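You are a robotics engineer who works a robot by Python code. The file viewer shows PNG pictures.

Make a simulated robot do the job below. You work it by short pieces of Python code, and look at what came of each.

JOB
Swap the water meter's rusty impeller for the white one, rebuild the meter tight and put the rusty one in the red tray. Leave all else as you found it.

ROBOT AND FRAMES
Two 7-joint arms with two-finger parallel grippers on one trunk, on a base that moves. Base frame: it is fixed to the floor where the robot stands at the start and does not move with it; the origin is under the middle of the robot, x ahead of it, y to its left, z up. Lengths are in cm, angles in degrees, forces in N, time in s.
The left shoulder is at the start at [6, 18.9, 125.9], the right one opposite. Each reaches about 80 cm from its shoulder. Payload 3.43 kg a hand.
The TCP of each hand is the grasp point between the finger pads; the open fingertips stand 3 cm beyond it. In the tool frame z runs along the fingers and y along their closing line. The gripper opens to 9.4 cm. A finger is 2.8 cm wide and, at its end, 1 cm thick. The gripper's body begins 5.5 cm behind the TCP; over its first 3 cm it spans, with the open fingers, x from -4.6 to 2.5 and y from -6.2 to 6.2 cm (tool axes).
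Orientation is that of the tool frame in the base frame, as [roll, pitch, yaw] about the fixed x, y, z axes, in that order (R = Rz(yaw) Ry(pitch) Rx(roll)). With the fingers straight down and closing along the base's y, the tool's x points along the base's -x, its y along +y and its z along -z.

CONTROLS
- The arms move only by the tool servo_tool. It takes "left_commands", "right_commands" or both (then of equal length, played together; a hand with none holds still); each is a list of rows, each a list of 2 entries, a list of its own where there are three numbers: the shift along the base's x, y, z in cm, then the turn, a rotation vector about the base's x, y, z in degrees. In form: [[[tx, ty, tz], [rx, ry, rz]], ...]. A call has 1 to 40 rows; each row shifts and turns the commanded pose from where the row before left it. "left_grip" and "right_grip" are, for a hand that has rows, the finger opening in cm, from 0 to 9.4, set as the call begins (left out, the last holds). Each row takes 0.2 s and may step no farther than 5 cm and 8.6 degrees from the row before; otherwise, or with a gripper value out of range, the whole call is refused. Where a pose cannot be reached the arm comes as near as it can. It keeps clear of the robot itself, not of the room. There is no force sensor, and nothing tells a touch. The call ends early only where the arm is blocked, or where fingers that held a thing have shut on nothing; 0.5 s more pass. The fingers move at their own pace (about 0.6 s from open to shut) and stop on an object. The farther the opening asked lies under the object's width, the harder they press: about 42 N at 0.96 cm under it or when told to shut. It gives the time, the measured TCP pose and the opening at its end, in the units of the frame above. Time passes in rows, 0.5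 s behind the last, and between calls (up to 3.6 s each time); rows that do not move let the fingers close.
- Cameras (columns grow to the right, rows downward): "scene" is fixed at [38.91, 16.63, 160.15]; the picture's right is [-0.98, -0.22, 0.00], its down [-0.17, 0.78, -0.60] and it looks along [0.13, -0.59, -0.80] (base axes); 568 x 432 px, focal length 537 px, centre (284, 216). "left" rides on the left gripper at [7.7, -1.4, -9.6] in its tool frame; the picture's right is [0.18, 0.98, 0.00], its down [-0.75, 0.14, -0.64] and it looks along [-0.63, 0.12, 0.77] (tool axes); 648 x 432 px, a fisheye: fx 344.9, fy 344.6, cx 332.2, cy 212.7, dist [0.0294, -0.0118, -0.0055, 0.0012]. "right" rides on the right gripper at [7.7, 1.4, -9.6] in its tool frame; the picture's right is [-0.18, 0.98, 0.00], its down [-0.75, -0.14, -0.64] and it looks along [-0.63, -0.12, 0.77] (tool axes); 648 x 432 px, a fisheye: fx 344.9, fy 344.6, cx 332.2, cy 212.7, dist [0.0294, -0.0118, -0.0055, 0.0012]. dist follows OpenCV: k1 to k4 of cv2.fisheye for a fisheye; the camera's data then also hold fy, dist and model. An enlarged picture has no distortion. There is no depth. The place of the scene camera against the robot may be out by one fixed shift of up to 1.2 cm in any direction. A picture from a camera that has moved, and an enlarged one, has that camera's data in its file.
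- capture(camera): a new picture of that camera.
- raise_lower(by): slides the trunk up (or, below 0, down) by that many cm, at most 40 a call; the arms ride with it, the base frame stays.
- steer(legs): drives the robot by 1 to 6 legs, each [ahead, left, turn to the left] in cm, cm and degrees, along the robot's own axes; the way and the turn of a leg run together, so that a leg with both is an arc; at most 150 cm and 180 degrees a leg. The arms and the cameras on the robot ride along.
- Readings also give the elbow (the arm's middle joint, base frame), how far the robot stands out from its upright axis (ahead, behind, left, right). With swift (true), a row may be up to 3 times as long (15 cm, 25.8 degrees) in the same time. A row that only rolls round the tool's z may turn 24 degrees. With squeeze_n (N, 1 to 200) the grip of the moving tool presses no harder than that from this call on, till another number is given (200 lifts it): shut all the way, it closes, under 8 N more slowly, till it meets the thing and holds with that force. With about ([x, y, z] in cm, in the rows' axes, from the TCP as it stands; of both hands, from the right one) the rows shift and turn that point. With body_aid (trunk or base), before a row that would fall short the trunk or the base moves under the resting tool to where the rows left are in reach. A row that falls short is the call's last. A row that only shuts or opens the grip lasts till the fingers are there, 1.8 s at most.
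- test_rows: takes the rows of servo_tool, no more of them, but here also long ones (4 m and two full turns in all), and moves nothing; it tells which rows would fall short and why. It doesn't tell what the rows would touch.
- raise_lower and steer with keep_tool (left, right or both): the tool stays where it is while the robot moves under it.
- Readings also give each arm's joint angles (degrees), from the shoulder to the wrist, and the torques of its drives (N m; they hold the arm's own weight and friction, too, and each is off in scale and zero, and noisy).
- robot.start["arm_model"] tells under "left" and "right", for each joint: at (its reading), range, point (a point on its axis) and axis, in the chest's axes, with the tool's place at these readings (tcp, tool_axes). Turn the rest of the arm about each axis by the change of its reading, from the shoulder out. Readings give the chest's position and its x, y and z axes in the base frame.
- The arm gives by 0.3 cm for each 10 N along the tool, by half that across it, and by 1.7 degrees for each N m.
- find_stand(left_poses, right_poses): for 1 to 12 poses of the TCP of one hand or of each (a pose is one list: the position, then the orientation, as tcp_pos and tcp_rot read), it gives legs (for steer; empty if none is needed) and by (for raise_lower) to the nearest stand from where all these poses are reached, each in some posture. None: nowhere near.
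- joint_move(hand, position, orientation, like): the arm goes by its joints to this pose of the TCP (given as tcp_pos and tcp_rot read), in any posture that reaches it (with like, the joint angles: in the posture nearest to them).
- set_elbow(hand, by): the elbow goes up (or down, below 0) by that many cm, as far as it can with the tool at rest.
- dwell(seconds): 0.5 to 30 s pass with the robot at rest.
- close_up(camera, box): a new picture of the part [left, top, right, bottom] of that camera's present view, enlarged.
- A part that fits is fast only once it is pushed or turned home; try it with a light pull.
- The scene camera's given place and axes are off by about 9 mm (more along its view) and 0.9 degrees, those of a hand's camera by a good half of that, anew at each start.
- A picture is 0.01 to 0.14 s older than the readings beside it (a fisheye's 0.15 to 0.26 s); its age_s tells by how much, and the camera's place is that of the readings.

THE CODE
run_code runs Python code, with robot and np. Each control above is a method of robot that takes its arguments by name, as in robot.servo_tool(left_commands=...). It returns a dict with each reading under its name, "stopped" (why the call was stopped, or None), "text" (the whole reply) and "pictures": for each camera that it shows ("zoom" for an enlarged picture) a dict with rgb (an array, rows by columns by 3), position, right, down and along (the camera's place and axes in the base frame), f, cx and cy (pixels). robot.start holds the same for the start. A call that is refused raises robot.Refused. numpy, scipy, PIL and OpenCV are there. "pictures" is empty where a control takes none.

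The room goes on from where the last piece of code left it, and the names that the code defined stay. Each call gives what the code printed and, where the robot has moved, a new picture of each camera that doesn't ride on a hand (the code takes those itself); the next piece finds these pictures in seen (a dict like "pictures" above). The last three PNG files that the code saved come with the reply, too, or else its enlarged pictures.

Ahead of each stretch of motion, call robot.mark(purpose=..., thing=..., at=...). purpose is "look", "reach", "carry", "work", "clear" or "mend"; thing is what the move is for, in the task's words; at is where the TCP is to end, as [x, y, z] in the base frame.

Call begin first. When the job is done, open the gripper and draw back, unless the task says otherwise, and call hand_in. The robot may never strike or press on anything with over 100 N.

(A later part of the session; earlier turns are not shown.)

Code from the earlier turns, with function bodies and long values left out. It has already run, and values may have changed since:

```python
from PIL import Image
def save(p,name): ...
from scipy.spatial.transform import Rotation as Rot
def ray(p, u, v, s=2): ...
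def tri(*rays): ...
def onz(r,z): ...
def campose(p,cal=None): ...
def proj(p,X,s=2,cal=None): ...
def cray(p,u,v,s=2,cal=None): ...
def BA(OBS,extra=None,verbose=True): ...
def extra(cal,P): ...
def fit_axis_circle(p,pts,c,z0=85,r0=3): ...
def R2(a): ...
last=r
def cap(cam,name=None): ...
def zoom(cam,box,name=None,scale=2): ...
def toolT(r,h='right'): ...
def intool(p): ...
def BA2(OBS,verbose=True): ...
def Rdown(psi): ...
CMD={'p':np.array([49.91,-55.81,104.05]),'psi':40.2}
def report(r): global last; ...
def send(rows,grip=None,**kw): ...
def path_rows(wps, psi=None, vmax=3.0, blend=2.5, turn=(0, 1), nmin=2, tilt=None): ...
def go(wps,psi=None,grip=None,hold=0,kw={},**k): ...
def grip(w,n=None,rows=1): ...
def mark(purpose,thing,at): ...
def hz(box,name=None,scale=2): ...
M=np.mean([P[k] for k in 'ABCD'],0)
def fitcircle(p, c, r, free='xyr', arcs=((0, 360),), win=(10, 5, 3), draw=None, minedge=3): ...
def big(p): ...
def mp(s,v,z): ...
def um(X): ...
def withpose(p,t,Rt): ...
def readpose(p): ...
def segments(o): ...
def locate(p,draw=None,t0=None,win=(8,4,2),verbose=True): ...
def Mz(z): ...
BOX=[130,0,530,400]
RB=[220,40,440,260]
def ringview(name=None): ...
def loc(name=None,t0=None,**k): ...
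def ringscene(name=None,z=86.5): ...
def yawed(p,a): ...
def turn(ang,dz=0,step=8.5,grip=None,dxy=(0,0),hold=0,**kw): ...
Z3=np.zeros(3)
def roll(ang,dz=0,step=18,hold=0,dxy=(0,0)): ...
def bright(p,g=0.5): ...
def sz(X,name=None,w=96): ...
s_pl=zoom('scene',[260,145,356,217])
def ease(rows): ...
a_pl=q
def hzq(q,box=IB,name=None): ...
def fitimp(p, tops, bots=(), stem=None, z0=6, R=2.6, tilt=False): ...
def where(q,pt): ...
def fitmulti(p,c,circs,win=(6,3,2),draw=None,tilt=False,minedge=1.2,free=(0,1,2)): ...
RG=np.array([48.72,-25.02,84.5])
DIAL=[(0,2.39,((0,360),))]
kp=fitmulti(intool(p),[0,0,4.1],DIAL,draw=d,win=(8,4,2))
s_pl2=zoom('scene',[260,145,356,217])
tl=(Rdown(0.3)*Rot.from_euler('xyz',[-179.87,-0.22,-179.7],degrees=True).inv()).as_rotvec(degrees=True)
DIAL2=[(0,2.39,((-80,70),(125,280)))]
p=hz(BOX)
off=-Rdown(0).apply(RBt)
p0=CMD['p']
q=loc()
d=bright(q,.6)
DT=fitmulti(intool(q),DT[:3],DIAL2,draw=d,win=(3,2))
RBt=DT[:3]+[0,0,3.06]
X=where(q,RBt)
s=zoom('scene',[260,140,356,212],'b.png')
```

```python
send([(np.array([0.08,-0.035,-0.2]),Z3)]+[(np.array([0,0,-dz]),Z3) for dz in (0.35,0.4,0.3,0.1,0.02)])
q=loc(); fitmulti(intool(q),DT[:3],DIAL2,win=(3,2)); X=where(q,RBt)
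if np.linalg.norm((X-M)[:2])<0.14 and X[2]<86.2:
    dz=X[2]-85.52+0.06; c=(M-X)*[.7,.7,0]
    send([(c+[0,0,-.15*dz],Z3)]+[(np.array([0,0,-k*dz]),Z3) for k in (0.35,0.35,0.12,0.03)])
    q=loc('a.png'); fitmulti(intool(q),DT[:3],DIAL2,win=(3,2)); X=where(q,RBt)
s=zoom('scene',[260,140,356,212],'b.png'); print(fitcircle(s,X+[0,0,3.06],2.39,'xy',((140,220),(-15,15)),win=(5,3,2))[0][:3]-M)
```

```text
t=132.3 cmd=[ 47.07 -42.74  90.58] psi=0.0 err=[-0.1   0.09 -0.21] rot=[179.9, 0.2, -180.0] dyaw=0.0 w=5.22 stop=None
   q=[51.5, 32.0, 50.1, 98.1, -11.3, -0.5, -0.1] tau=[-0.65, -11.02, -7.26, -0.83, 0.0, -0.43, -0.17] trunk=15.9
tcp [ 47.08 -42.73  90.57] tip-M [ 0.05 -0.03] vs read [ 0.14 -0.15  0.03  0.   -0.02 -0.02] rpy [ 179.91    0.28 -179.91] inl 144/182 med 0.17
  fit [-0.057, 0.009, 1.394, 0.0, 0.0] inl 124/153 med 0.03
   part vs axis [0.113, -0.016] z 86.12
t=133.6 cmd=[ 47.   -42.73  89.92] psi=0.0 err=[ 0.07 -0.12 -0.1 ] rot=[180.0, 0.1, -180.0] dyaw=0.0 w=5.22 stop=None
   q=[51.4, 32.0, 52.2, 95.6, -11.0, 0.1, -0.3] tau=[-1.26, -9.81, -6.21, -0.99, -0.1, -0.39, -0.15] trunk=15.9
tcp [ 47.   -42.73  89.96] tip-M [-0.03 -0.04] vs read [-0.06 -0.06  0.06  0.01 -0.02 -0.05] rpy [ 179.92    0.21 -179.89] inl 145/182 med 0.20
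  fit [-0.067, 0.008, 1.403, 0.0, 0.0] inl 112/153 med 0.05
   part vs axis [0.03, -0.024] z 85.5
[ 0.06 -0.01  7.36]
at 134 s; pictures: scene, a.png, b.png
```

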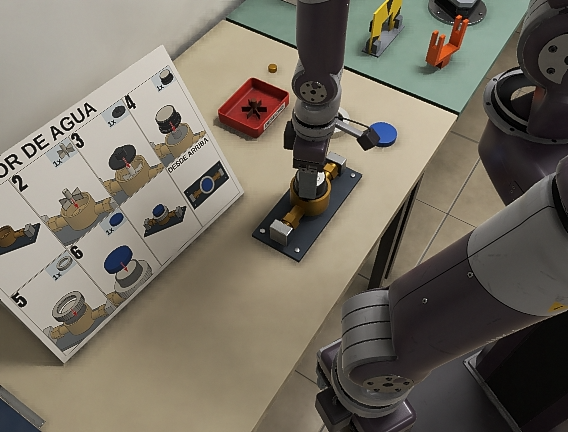

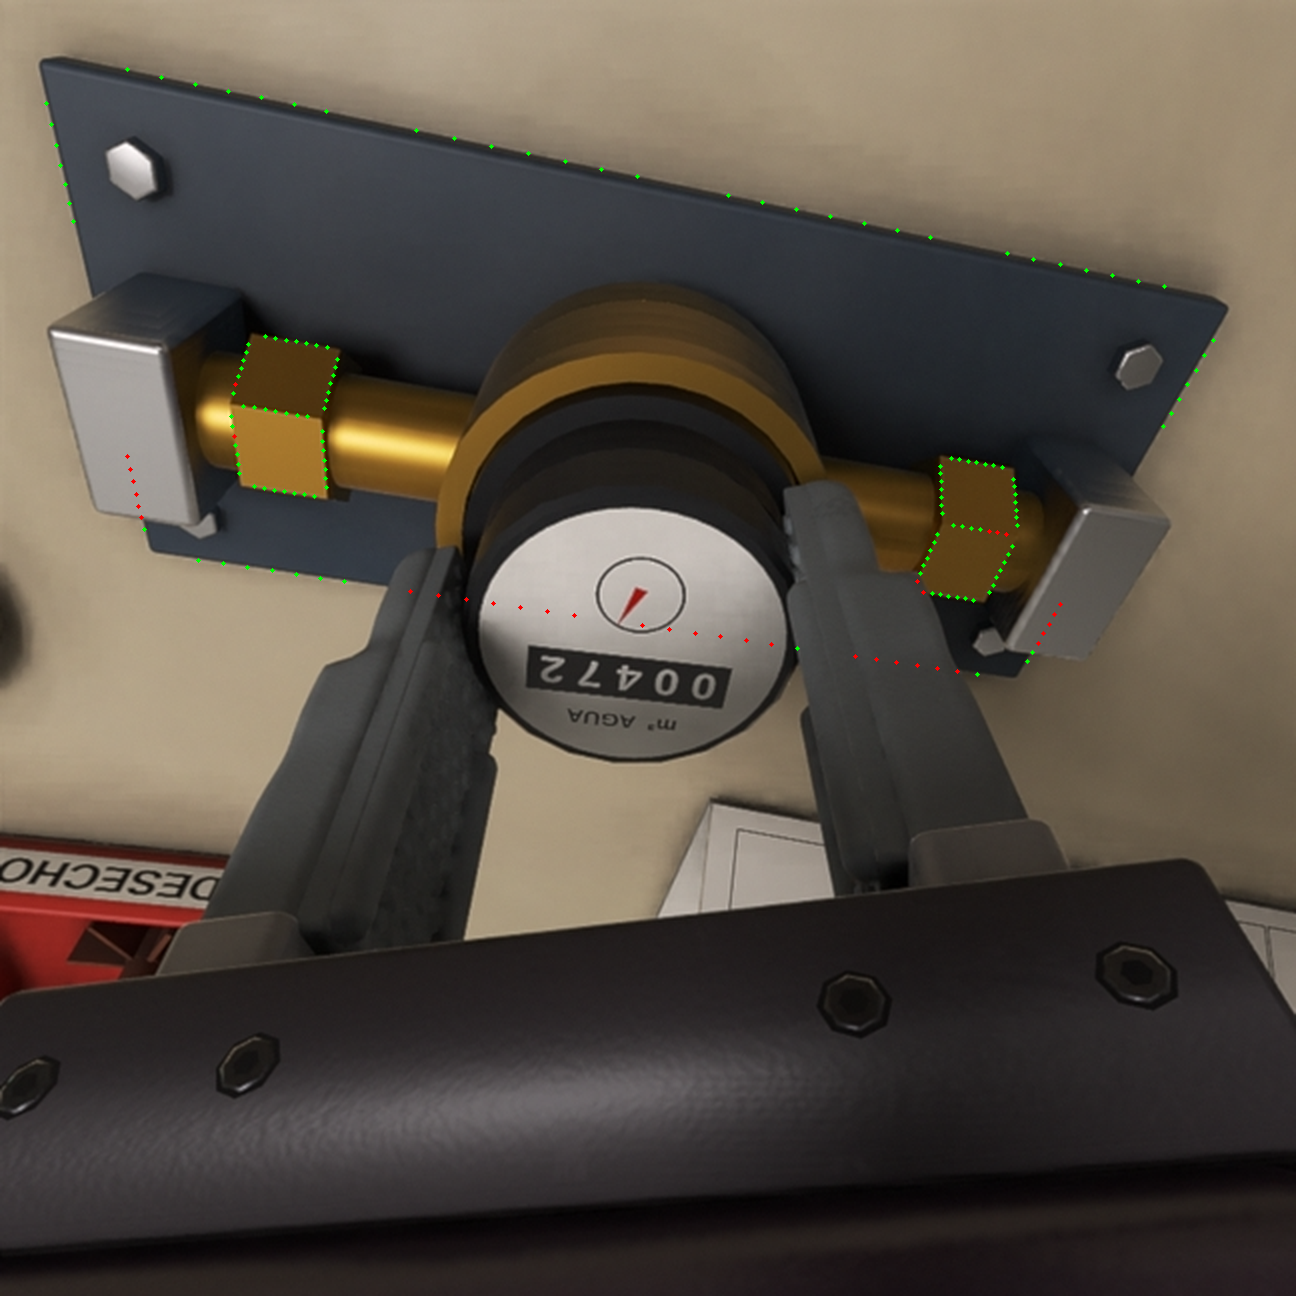

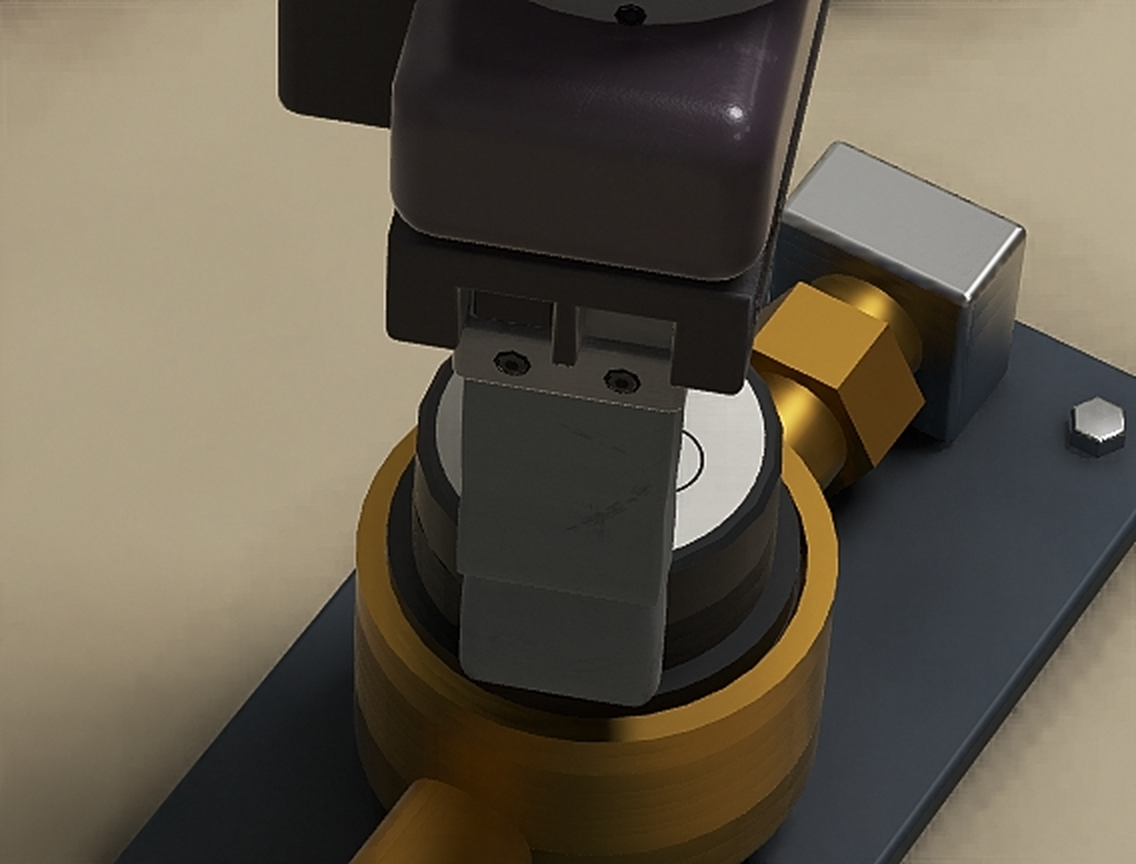

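```python
CMD['p']=np.array([47.0,-42.73,89.91])
mark('clear',"water meter's register",Mz(93.5))
grip(9.4)
p0=CMD['p']; RP=np.array([46.9,-64.05,83.3])
rows=ease(path_rows([[p0[0],p0[1],95],[RP[0],RP[1],92.5],[RP[0],RP[1],86.0]],115,blend=3,turn=(.06,.96)))
t=robot.test_rows(right_commands=[[t.tolist(),w.tolist()] for t,w in rows])['text']; print(t)
assert 'every row' in t
mark('reach',"water meter's ring",RP)
send(rows)
p=hz(BOX); d=bright(p,.8); print(readpose(p)[0])
RING=[(0,4.03,((-80,70),(130,270))),(0,2.75,((-70,70),)),(1.83,4.04,((-40,50),))]
kp=fitmulti(intool(p),[0,0,4.13],RING,draw=d,win=(8,4,2))
Image.fromarray(d).save('a.png')
s_reg3=zoom('scene',[260,145,356,217],'b.png'); print('dial',fitcircle(s_reg3,Mz(88.57),2.39,'xy',win=(6,3,2)))
```

```text
t=134.4 cmd=[ 47.   -42.73  89.91] psi=0.0 err=[-0.05  0.   -0.17] rot=[-180.0, -0.2, -179.9] dyaw=0.1 w=9.38 stop=None
   q=[51.4, 32.0, 52.6, 95.1, -11.0, 0.3, -0.3] tau=[-1.05, -10.63, -6.68, -1.12, -0.01, -0.31, -0.17] trunk=15.9
every row is in reach
t=138.7 cmd=[ 46.9  -64.05  86.  ] psi=115.0 err=[-0.09 -0.04 -0.11] rot=[179.9, 0.2, -65.0] dyaw=0.0 w=9.38 stop=None
   q=[84.4, 49.8, 44.7, 69.7, -0.3, 15.7, -159.0] tau=[-0.95, -14.74, -7.74, -2.09, -0.03, -0.38, -0.16] trunk=15.9
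[ 46.95 -64.03  85.94]
  fit [0.072, 0.101, 4.16, 0.0, 0.0] inl 246/260 med 0.13
dial (array([ 47.12, -42.7 ,  88.57,   2.39]), 'inl 180/180 med 0.00')
at 139 s; pictures: scene, a.png, b.png
```

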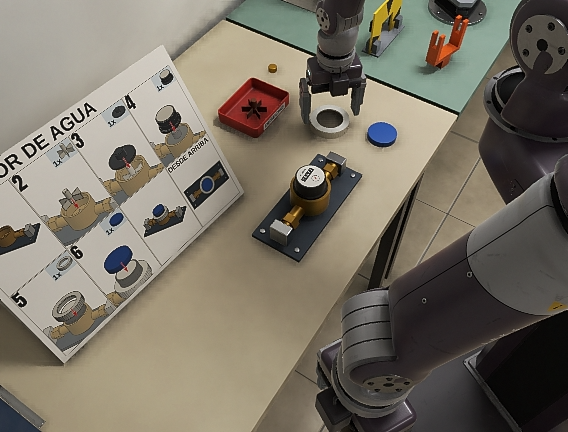

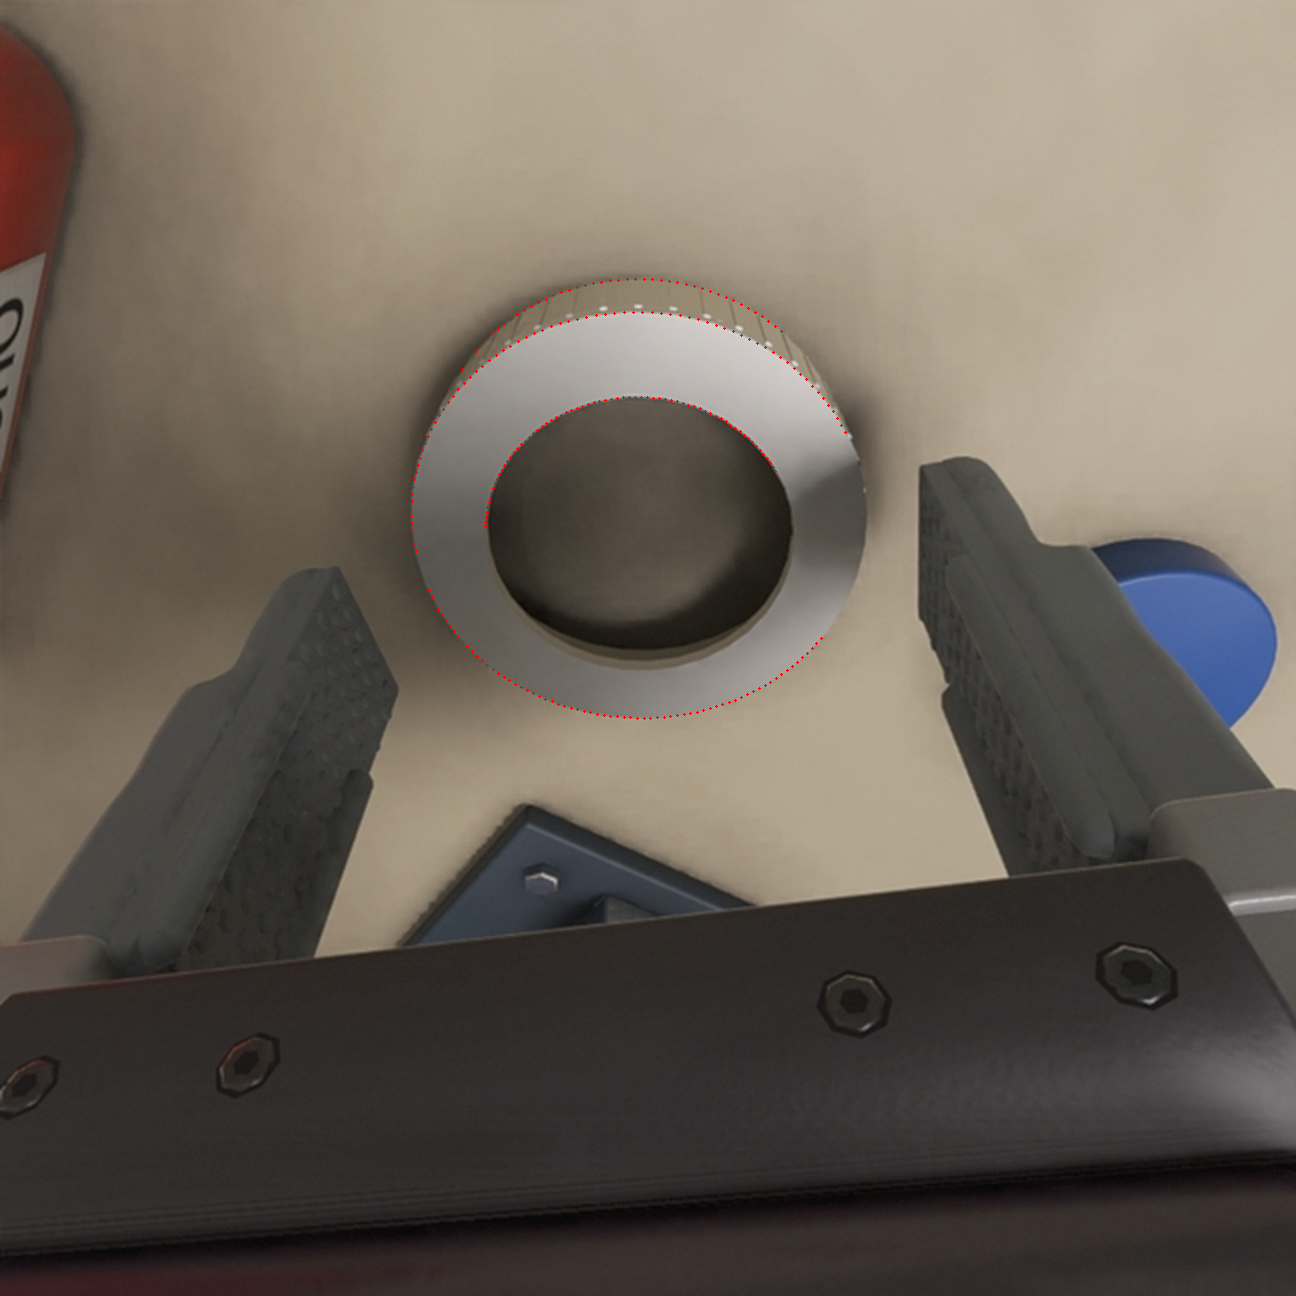

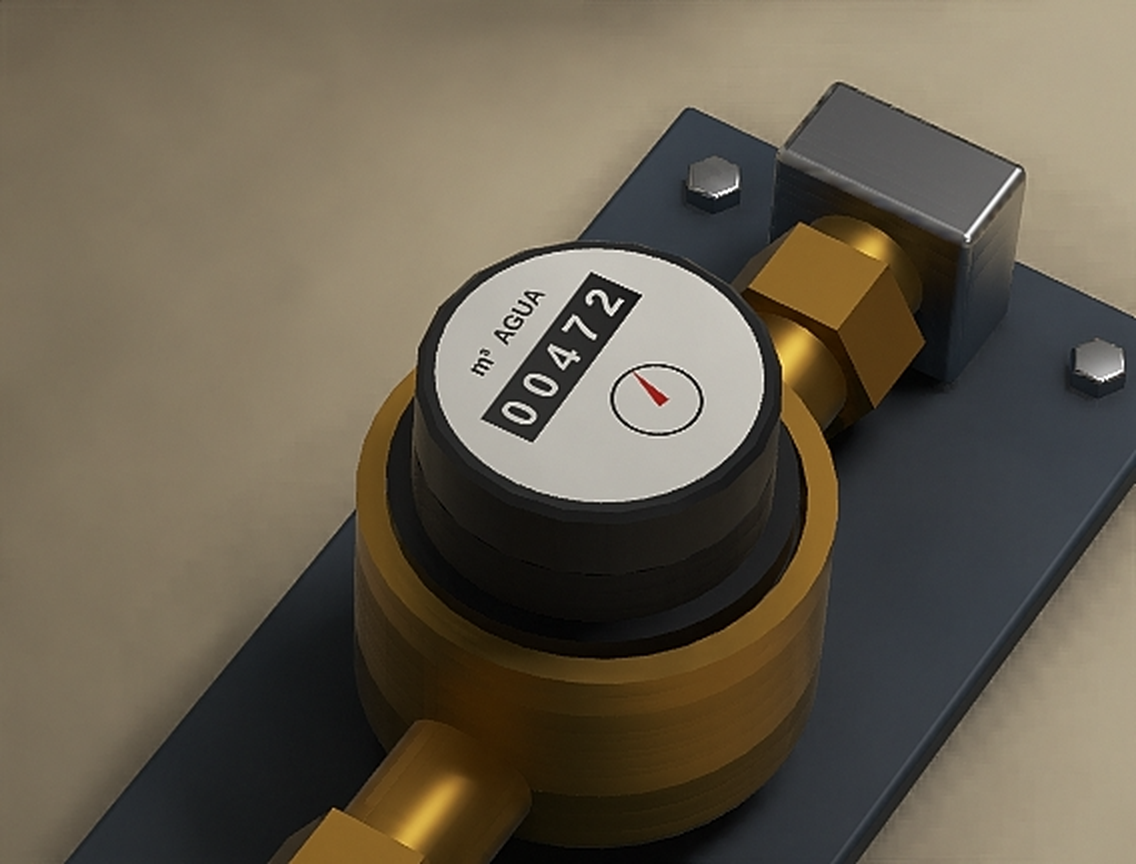

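```python
go([CMD['p']+Rdown(115).apply(kp[:3]-[0,0,1.40])],vmax=1.2)
grip(0,200)
RING2=[(0,4.03,((-66,62),(130,250))),(0,2.75,((-70,70),)),(1.83,4.04,((-40,50),))]
p=hz(BOX); RT=fitmulti(intool(p),[0,0,1.4],RING2,win=(8,4,2))
PSI0=175
off=-Rdown(PSI0).apply(RT[:3]); p0=CMD['p']
rows=ease(path_rows([[p0[0],p0[1],93.5],Mz(94.3)+off,Mz(89.9)+off],PSI0,blend=3,vmax=3,turn=(.3,.92)))
t=robot.test_rows(right_commands=[[t.tolist(),w.tolist()] for t,w in rows])['text']; print(t)
Xs=CMD['p']+np.cumsum([t for t,w in rows],0); print(np.c_[np.linalg.norm(Xs[:,:2]-M[:2],axis=1),Xs[:,2]-3.23].T)
assert 'every row' in t
mark('carry',"water meter's ring",Mz(86.95)+off)
send(rows)
q=loc('c.png'); d=bright(q,.6); RT=fitmulti(intool(q),RT[:3],RING2,draw=d,win=(3,2)); X=where(q,RT[:3]); Image.fromarray(d).save('a.png')
s=zoom('scene',[260,140,356,212],'b.png'); print(fitcircle(s,X,4.03,'xy',((-40,60),(130,220)),win=(5,3,2))[0][:3]-M)
```

```text
t=139.8 cmd=[ 46.84 -64.16  83.24] psi=115.0 err=[-0.14 -0.1  -0.16] rot=[179.9, 0.2, -65.0] dyaw=0.0 w=9.38 stop=None
   q=[84.7, 55.5, 44.0, 65.7, -0.2, 14.9, -159.3] tau=[-1.26, -14.77, -7.6, -2.18, -0.13, -0.44, -0.11] trunk=15.9
t=141.1 cmd=[ 46.84 -64.16  83.24] psi=115.0 err=[-0.17 -0.1  -0.16] rot=[-179.8, 0.1, -65.2] dyaw=-0.2 w=7.91 stop=None
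   q=[84.9, 55.5, 44.0, 65.7, 1.0, 14.6, -160.6] tau=[-0.87, -14.3, -8.28, -2.69, 0.07, -0.38, -0.17] trunk=15.9
  fit [-0.083, -0.004, 1.388, 0.0, 0.0] inl 222/239 med 0.10
every row is in reach
[[21.46 21.46 21.46 21.31 19.4  16.6  13.78 10.97  8.15  5.34  2.52  0.25  0.08  0.08  0.08  0.08]
 [80.72 82.84 85.67 88.48 90.39 90.77 91.05 91.34 91.63 91.91 92.18 90.86 88.77 88.2  88.08 88.06]]
t=145.0 cmd=[ 47.13 -42.71  91.29] psi=175.0 err=[-0.06  0.02 -0.23] rot=[-179.7, 0.1, -4.9] dyaw=0.1 w=7.91 stop=None
   q=[51.6, 34.3, 44.6, 102.2, -13.0, -1.2, -173.7] tau=[-0.87, -12.14, -7.02, -1.27, 0.09, -0.26, -0.18] trunk=15.9
tcp [ 47.05 -42.66  91.26] tip-M [-0.01  0.04] vs read [-0.04 -0.03  0.08 -0.02  0.01 -0.05] rpy [-179.76    0.16   -4.86] inl 104/182 med 0.21
  fit [-0.084, 0.002, 1.383, 0.0, 0.0] inl 213/239 med 0.20
   part vs axis [-0.087, 0.041] z 89.88
[-0.02 -0.03  8.68]
at 145 s; pictures: scene, c.png, a.png, b.png
```

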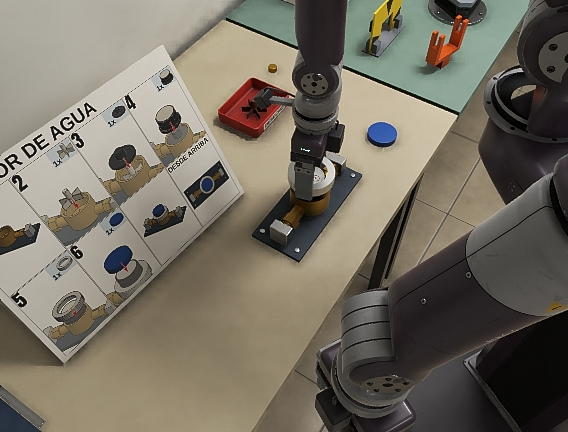

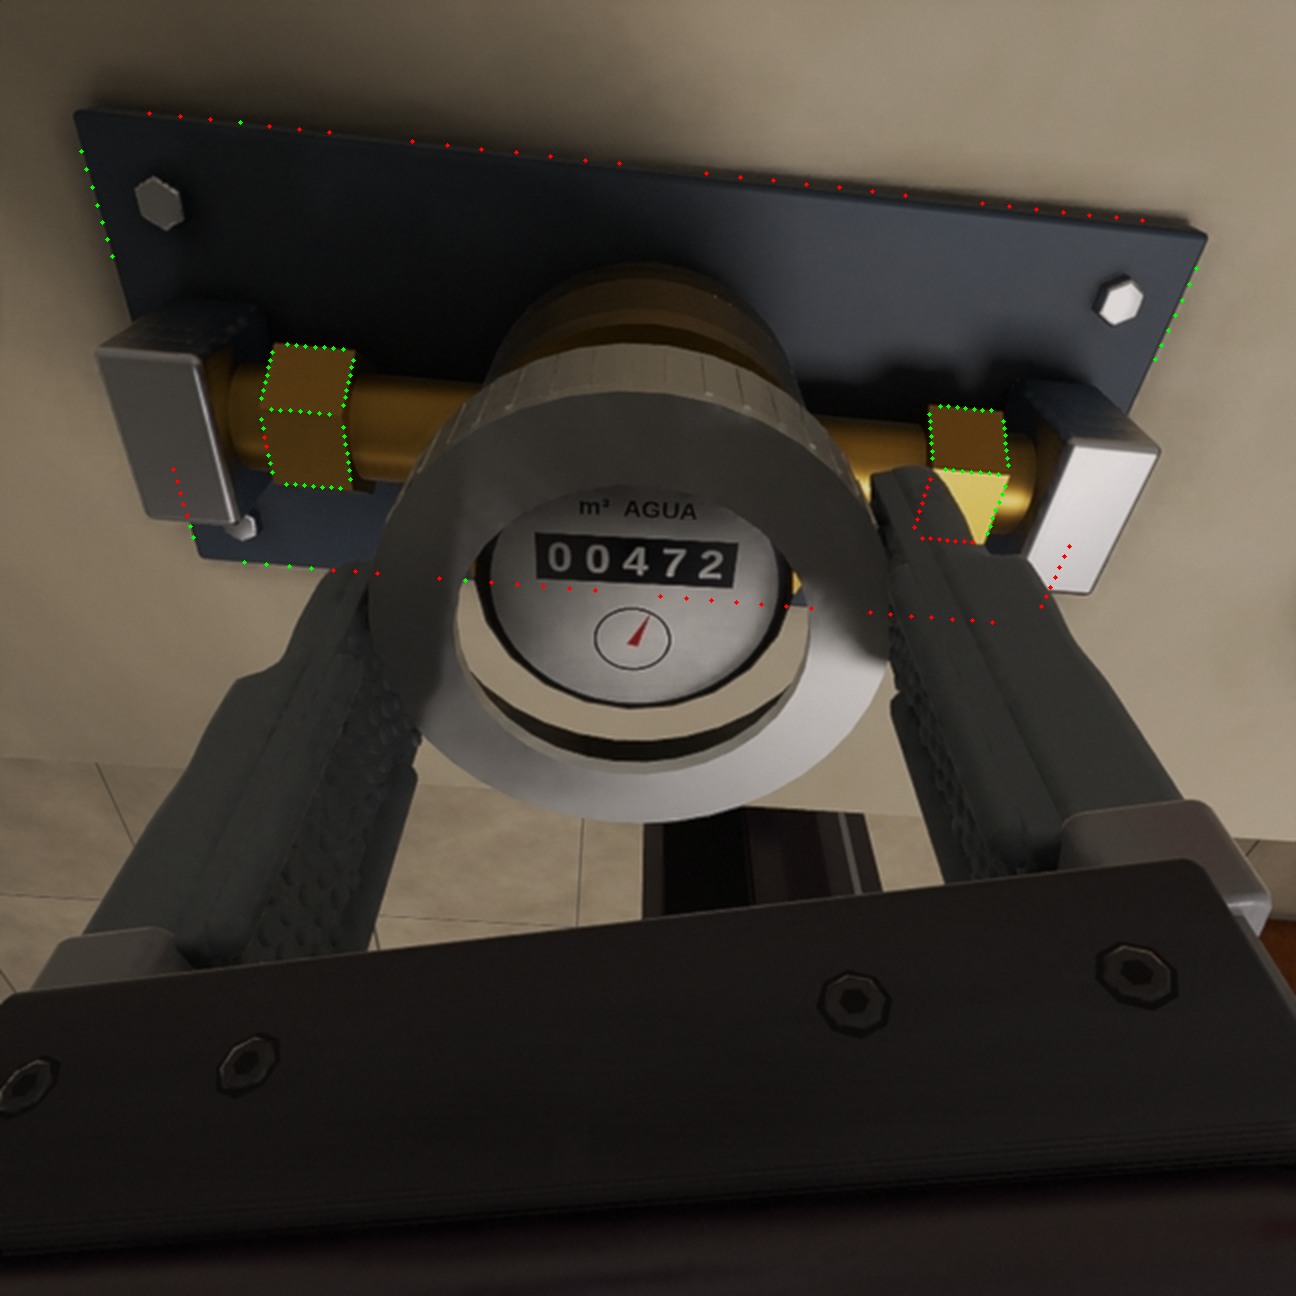

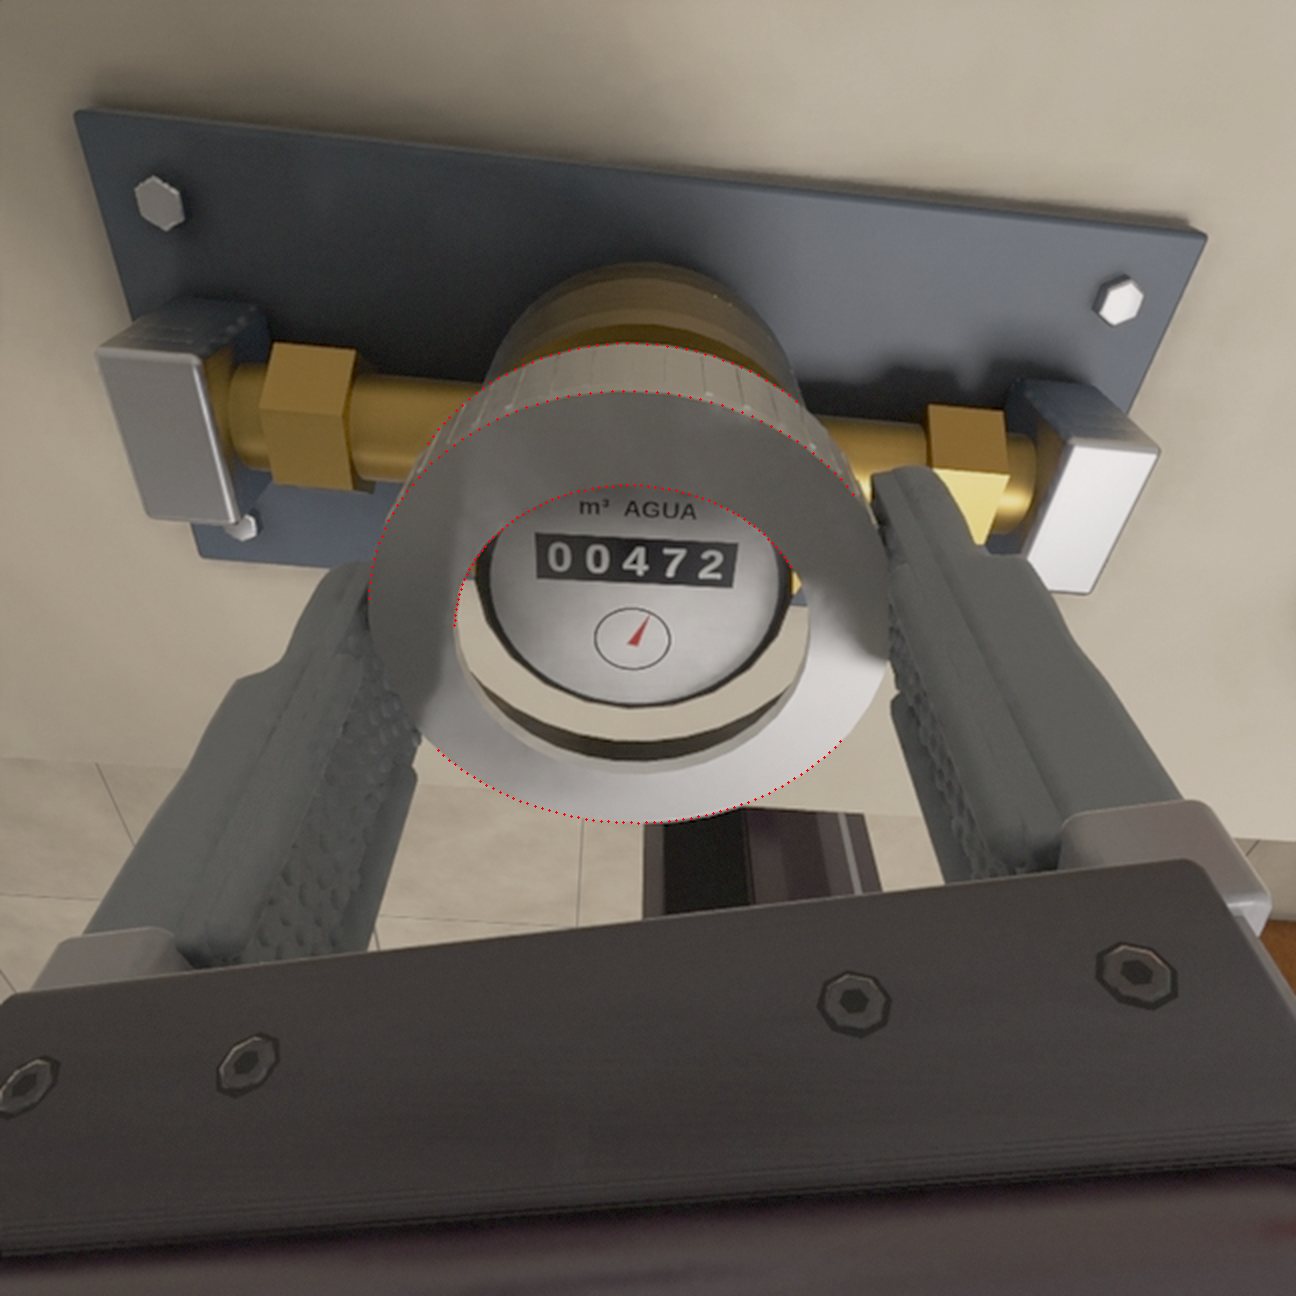

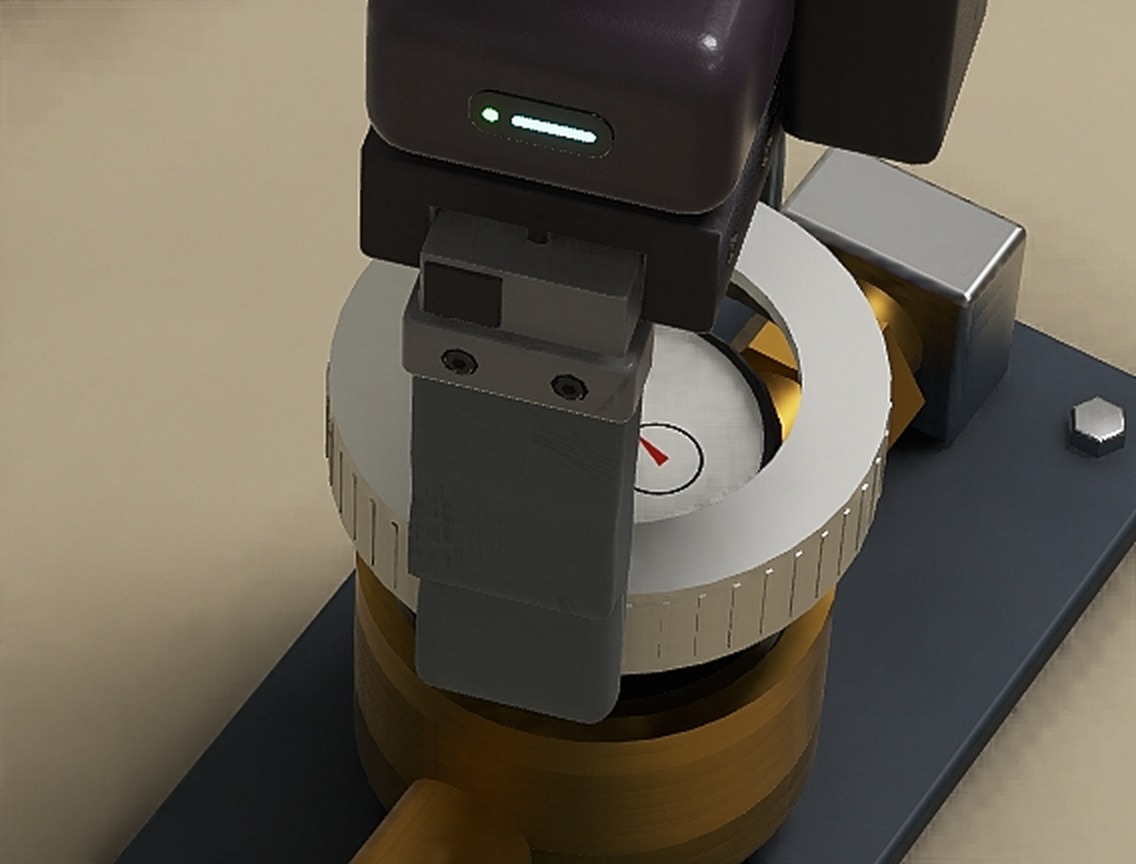

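```python
def ringpose(name=None):
    q=loc(); X=where(q,RT[:3]); s=zoom('scene',[260,145,356,217],name)
    a=fitcircle(s,X,4.03,'xz',((-30,60),(130,215)),win=(6,3,2)); print('   scene x,z',(a[0][0]-M[0]+.015).round(3),a[0][2].round(3),a[1])
    return np.array([a[0][0]+.015,X[1],(a[0][2]+X[2])/2])
send([(np.array([0.04,-0.03,-0.3]),Z3)]+[(np.array([0,0,-dz]),Z3) for dz in (0.45,0.45,0.45,0.3,0.08,0.02)])
X=ringpose('a.png')
if np.linalg.norm((X-M)[:2])<0.16 and X[2]<88.0:
    dz=X[2]-86.88; c=(M-X)*[.8,.8,0]
    send([(c+[0,0,-.1*dz],Z3)]+[(np.array([0,0,-k*dz]),Z3) for k in (0.25,0.3,0.23,0.1,0.02)])
    X=ringpose('b.png')
```

```text
t=146.5 cmd=[ 47.17 -42.74  89.24] psi=175.0 err=[-0.01  0.07 -0.06] rot=[-179.7, 0.1, -4.9] dyaw=0.1 w=7.91 stop=None
   q=[51.6, 34.9, 50.7, 95.4, -12.9, -1.1, -173.7] tau=[-0.99, -11.85, -7.21, -0.95, 0.04, -0.31, -0.21] trunk=15.7
tcp [ 47.13 -42.76  89.28] tip-M [ 0.08 -0.06] vs read [ 0.02 -0.07  0.12 -0.05  0.02 -0.08] rpy [-179.8     0.06   -4.89] inl 99/182 med 0.22
   part vs axis [-0.007, -0.059] z 87.89
   scene x,z 0.006 87.863 inl 67/88 med 0.19
t=147.8 cmd=[ 47.17 -42.69  88.24] psi=175.0 err=[-0.06 -0.1  -0.01] rot=[-179.8, 0.2, -4.9] dyaw=0.1 w=7.91 stop=None
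   q=[51.5, 35.7, 52.8, 92.4, -12.8, -1.1, -173.7] tau=[-0.76, -11.67, -7.44, -1.22, -0.12, -0.56, -0.12] trunk=15.7
tcp [ 47.12 -42.66  88.38] tip-M [0.07 0.04] vs read [ 0.01 -0.06  0.01 -0.04  0.02 -0.07] rpy [-179.82    0.16   -4.88] inl 100/182 med 0.19
   part vs axis [-0.015, 0.041] z 87.0
   scene x,z -0.001 86.995 inl 70/88 med 0.20
at 148 s; pictures: scene, a.png, b.png
```

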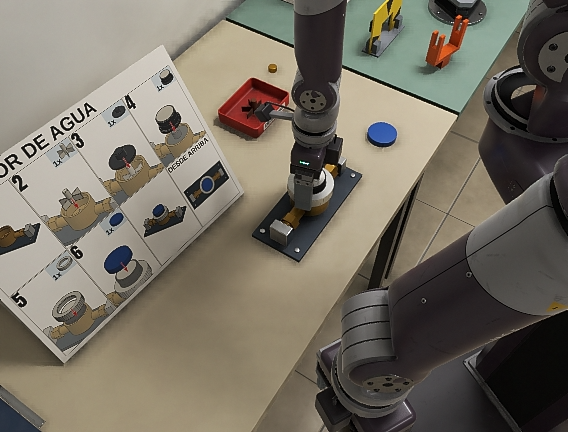

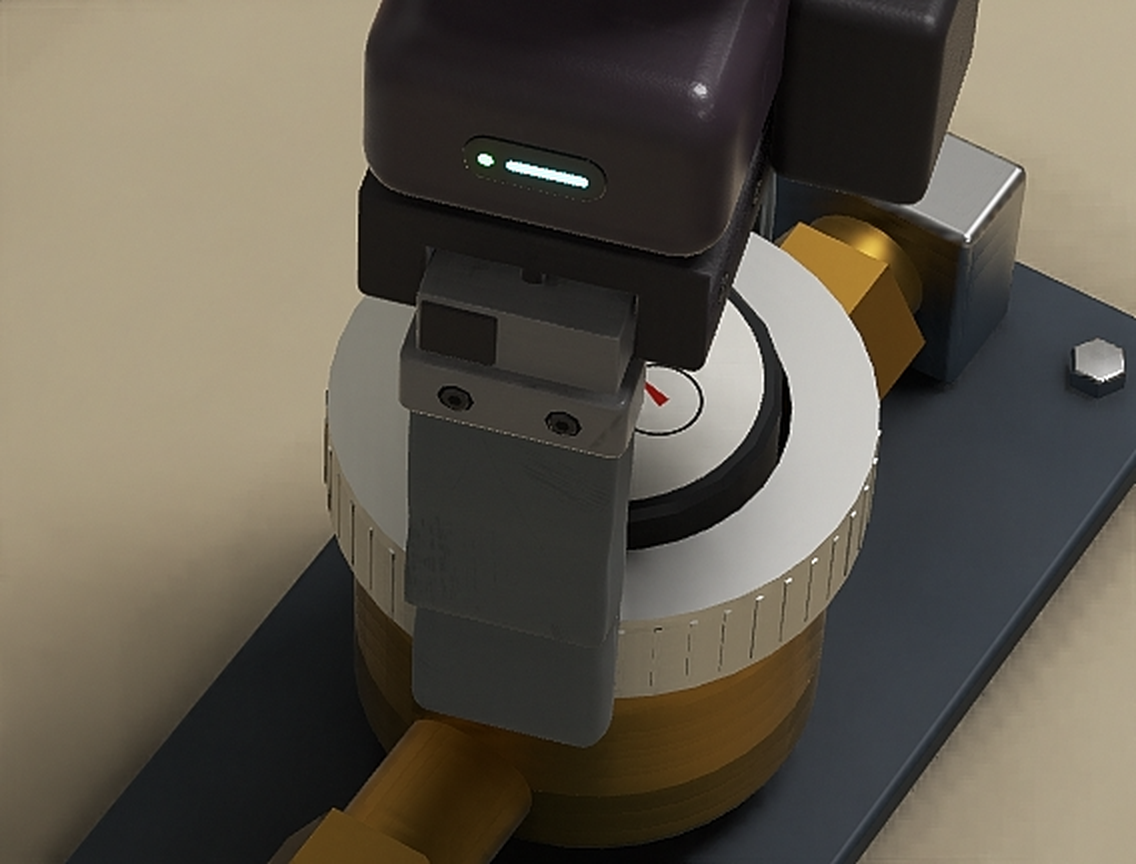

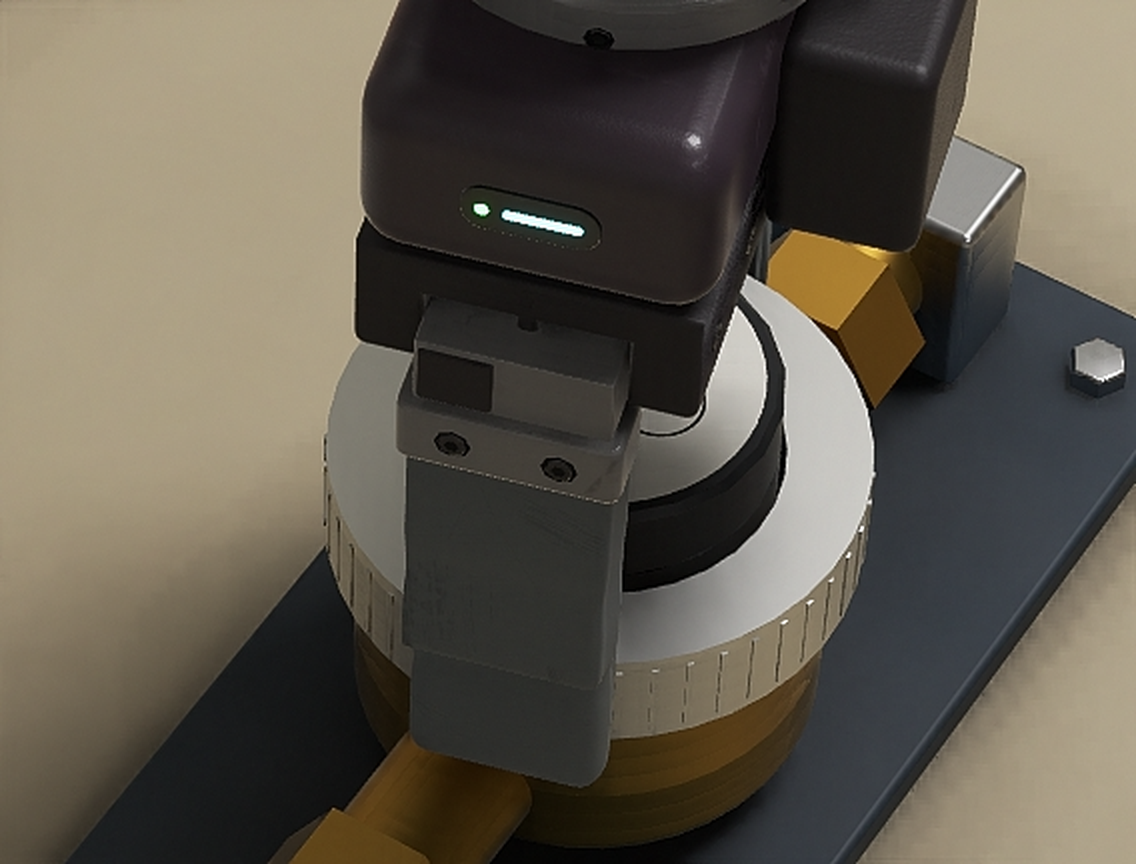

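```python
mark('work',"water meter's ring",Mz(87.88))
rows=[(np.array([0,-0.02,-0.2]),Z3)]+[(np.array([-0.08/14,0,-0.05/14]),np.array([0,0,-8.5]))]*14
send(rows)
s=ringscene('b.png',86.9)
p=hz(RB,'a.png'); print(fitcircle(intool(p),[-.08,0,1.39],4.03,'xyz',((-62,62),),win=(8,4,2)))
```

```text
t=151.2 cmd=[ 47.09 -42.71  87.99] psi=56.0 err=[-0.04 -0.12  0.2 ] rot=[-179.9, -0.1, -123.8] dyaw=0.2 w=7.86 stop=None
   q=[51.4, 40.5, 46.3, 96.8, 2.4, -3.8, -69.7] tau=[-0.98, -10.53, -5.28, -0.66, 0.12, -0.24, -0.16] trunk=15.7
  scene ring top 86.898 inl 53/90 med 0.19 bot 85.067 inl 49/63 med 0.19
(array([-0.09, -0.  ,  1.38,  4.03]), 'inl 56/62 med 0.20')
at 151 s; pictures: scene, b.png, a.png
```

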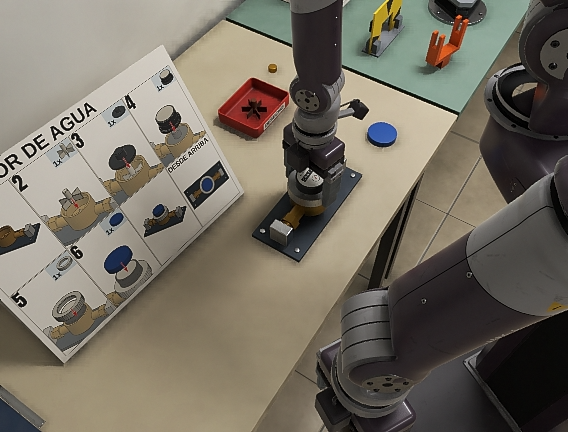

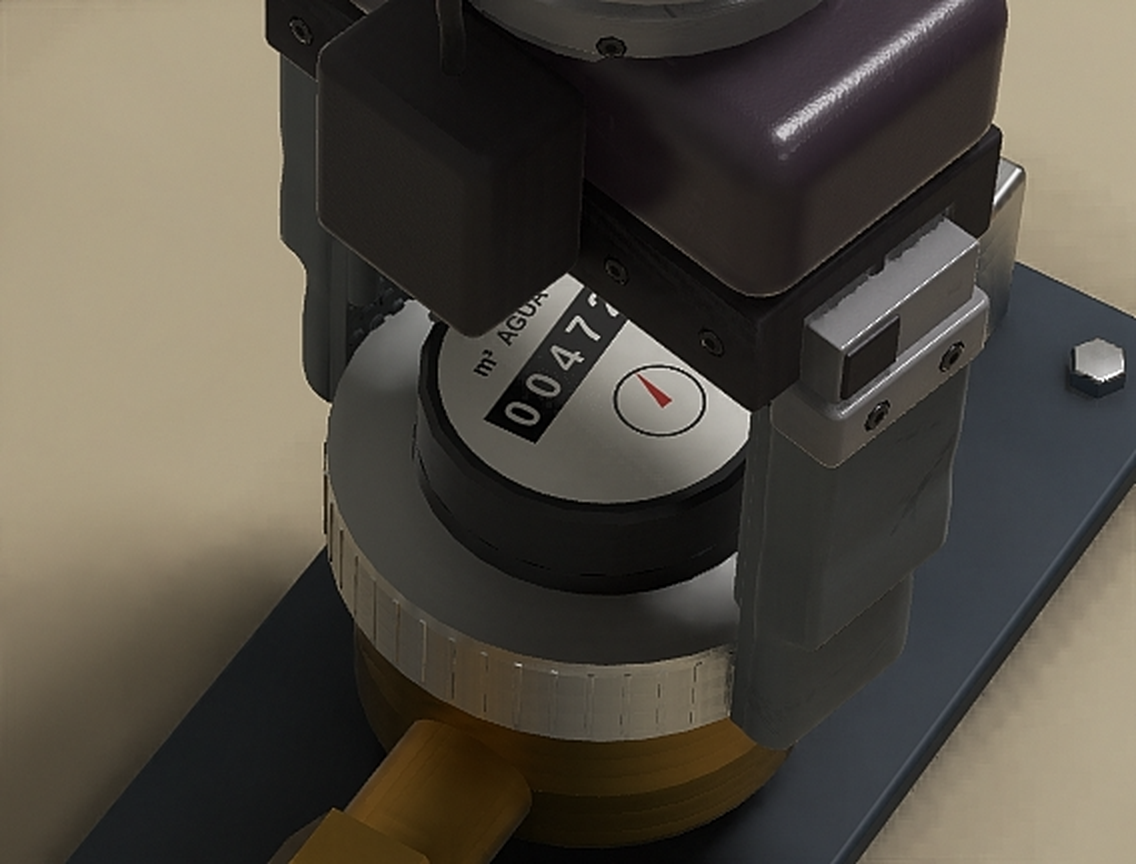

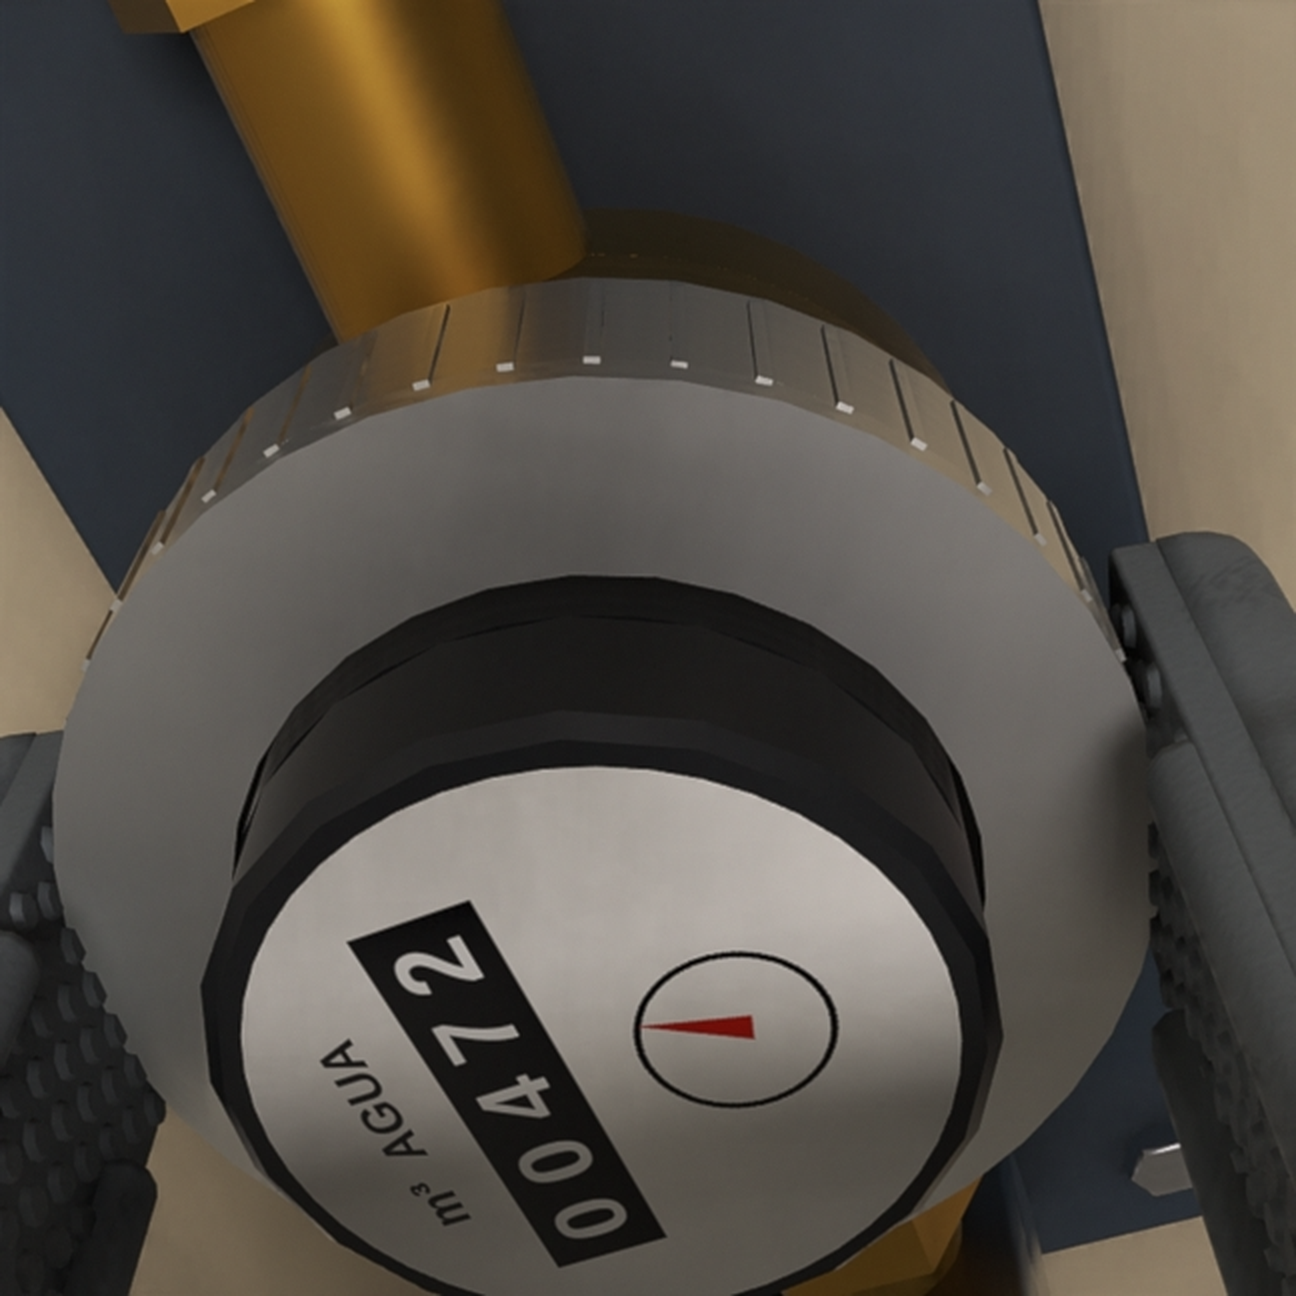

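```python
def rollrows(ang,dz=0,step=18):
    sg=np.sign(ang); mid=ang-sg*16; n=int(np.ceil(abs(mid)/step))
    return [(np.array([0,0,dz/2]),np.array([0,0,sg*8.]))]+[(Z3,np.array([0,0,mid/n]))]*n+[(np.array([0,0,dz/2]),np.array([0,0,sg*8.]))]
rows=rollrows(-386,-0.06,step=16)
t=robot.test_rows(right_commands=[[t.tolist(),w.tolist()] for t,w in rows])['text']; print(t)
assert 'every row' in t
send(rows)
s=ringscene('b.png',86.74)
p=hz(RB,'a.png'); print(fitcircle(intool(p),[-.08,0,1.39],4.03,'xyz',((-62,62),),win=(8,4,2)))
```

```text
every row is in reach
t=156.7 cmd=[ 47.09 -42.71  87.93] psi=-330.0 err=[-0.01  0.03  0.07] rot=[-180.0, 0.2, -150.2] dyaw=-0.2 w=7.78 stop=None
   q=[51.5, 34.2, 57.2, 88.6, 151.0, 0.4, 167.9] tau=[0.26, -10.14, -4.84, -0.59, 0.11, -0.64, -0.12] trunk=15.7
  scene ring top 86.736 inl 45/90 med 0.24 bot 84.907 inl 39/63 med 0.19
(array([0.06, 0.  , 1.36, 4.03]), 'inl 55/62 med 0.30')
at 157 s; pictures: scene, b.png, a.png
```

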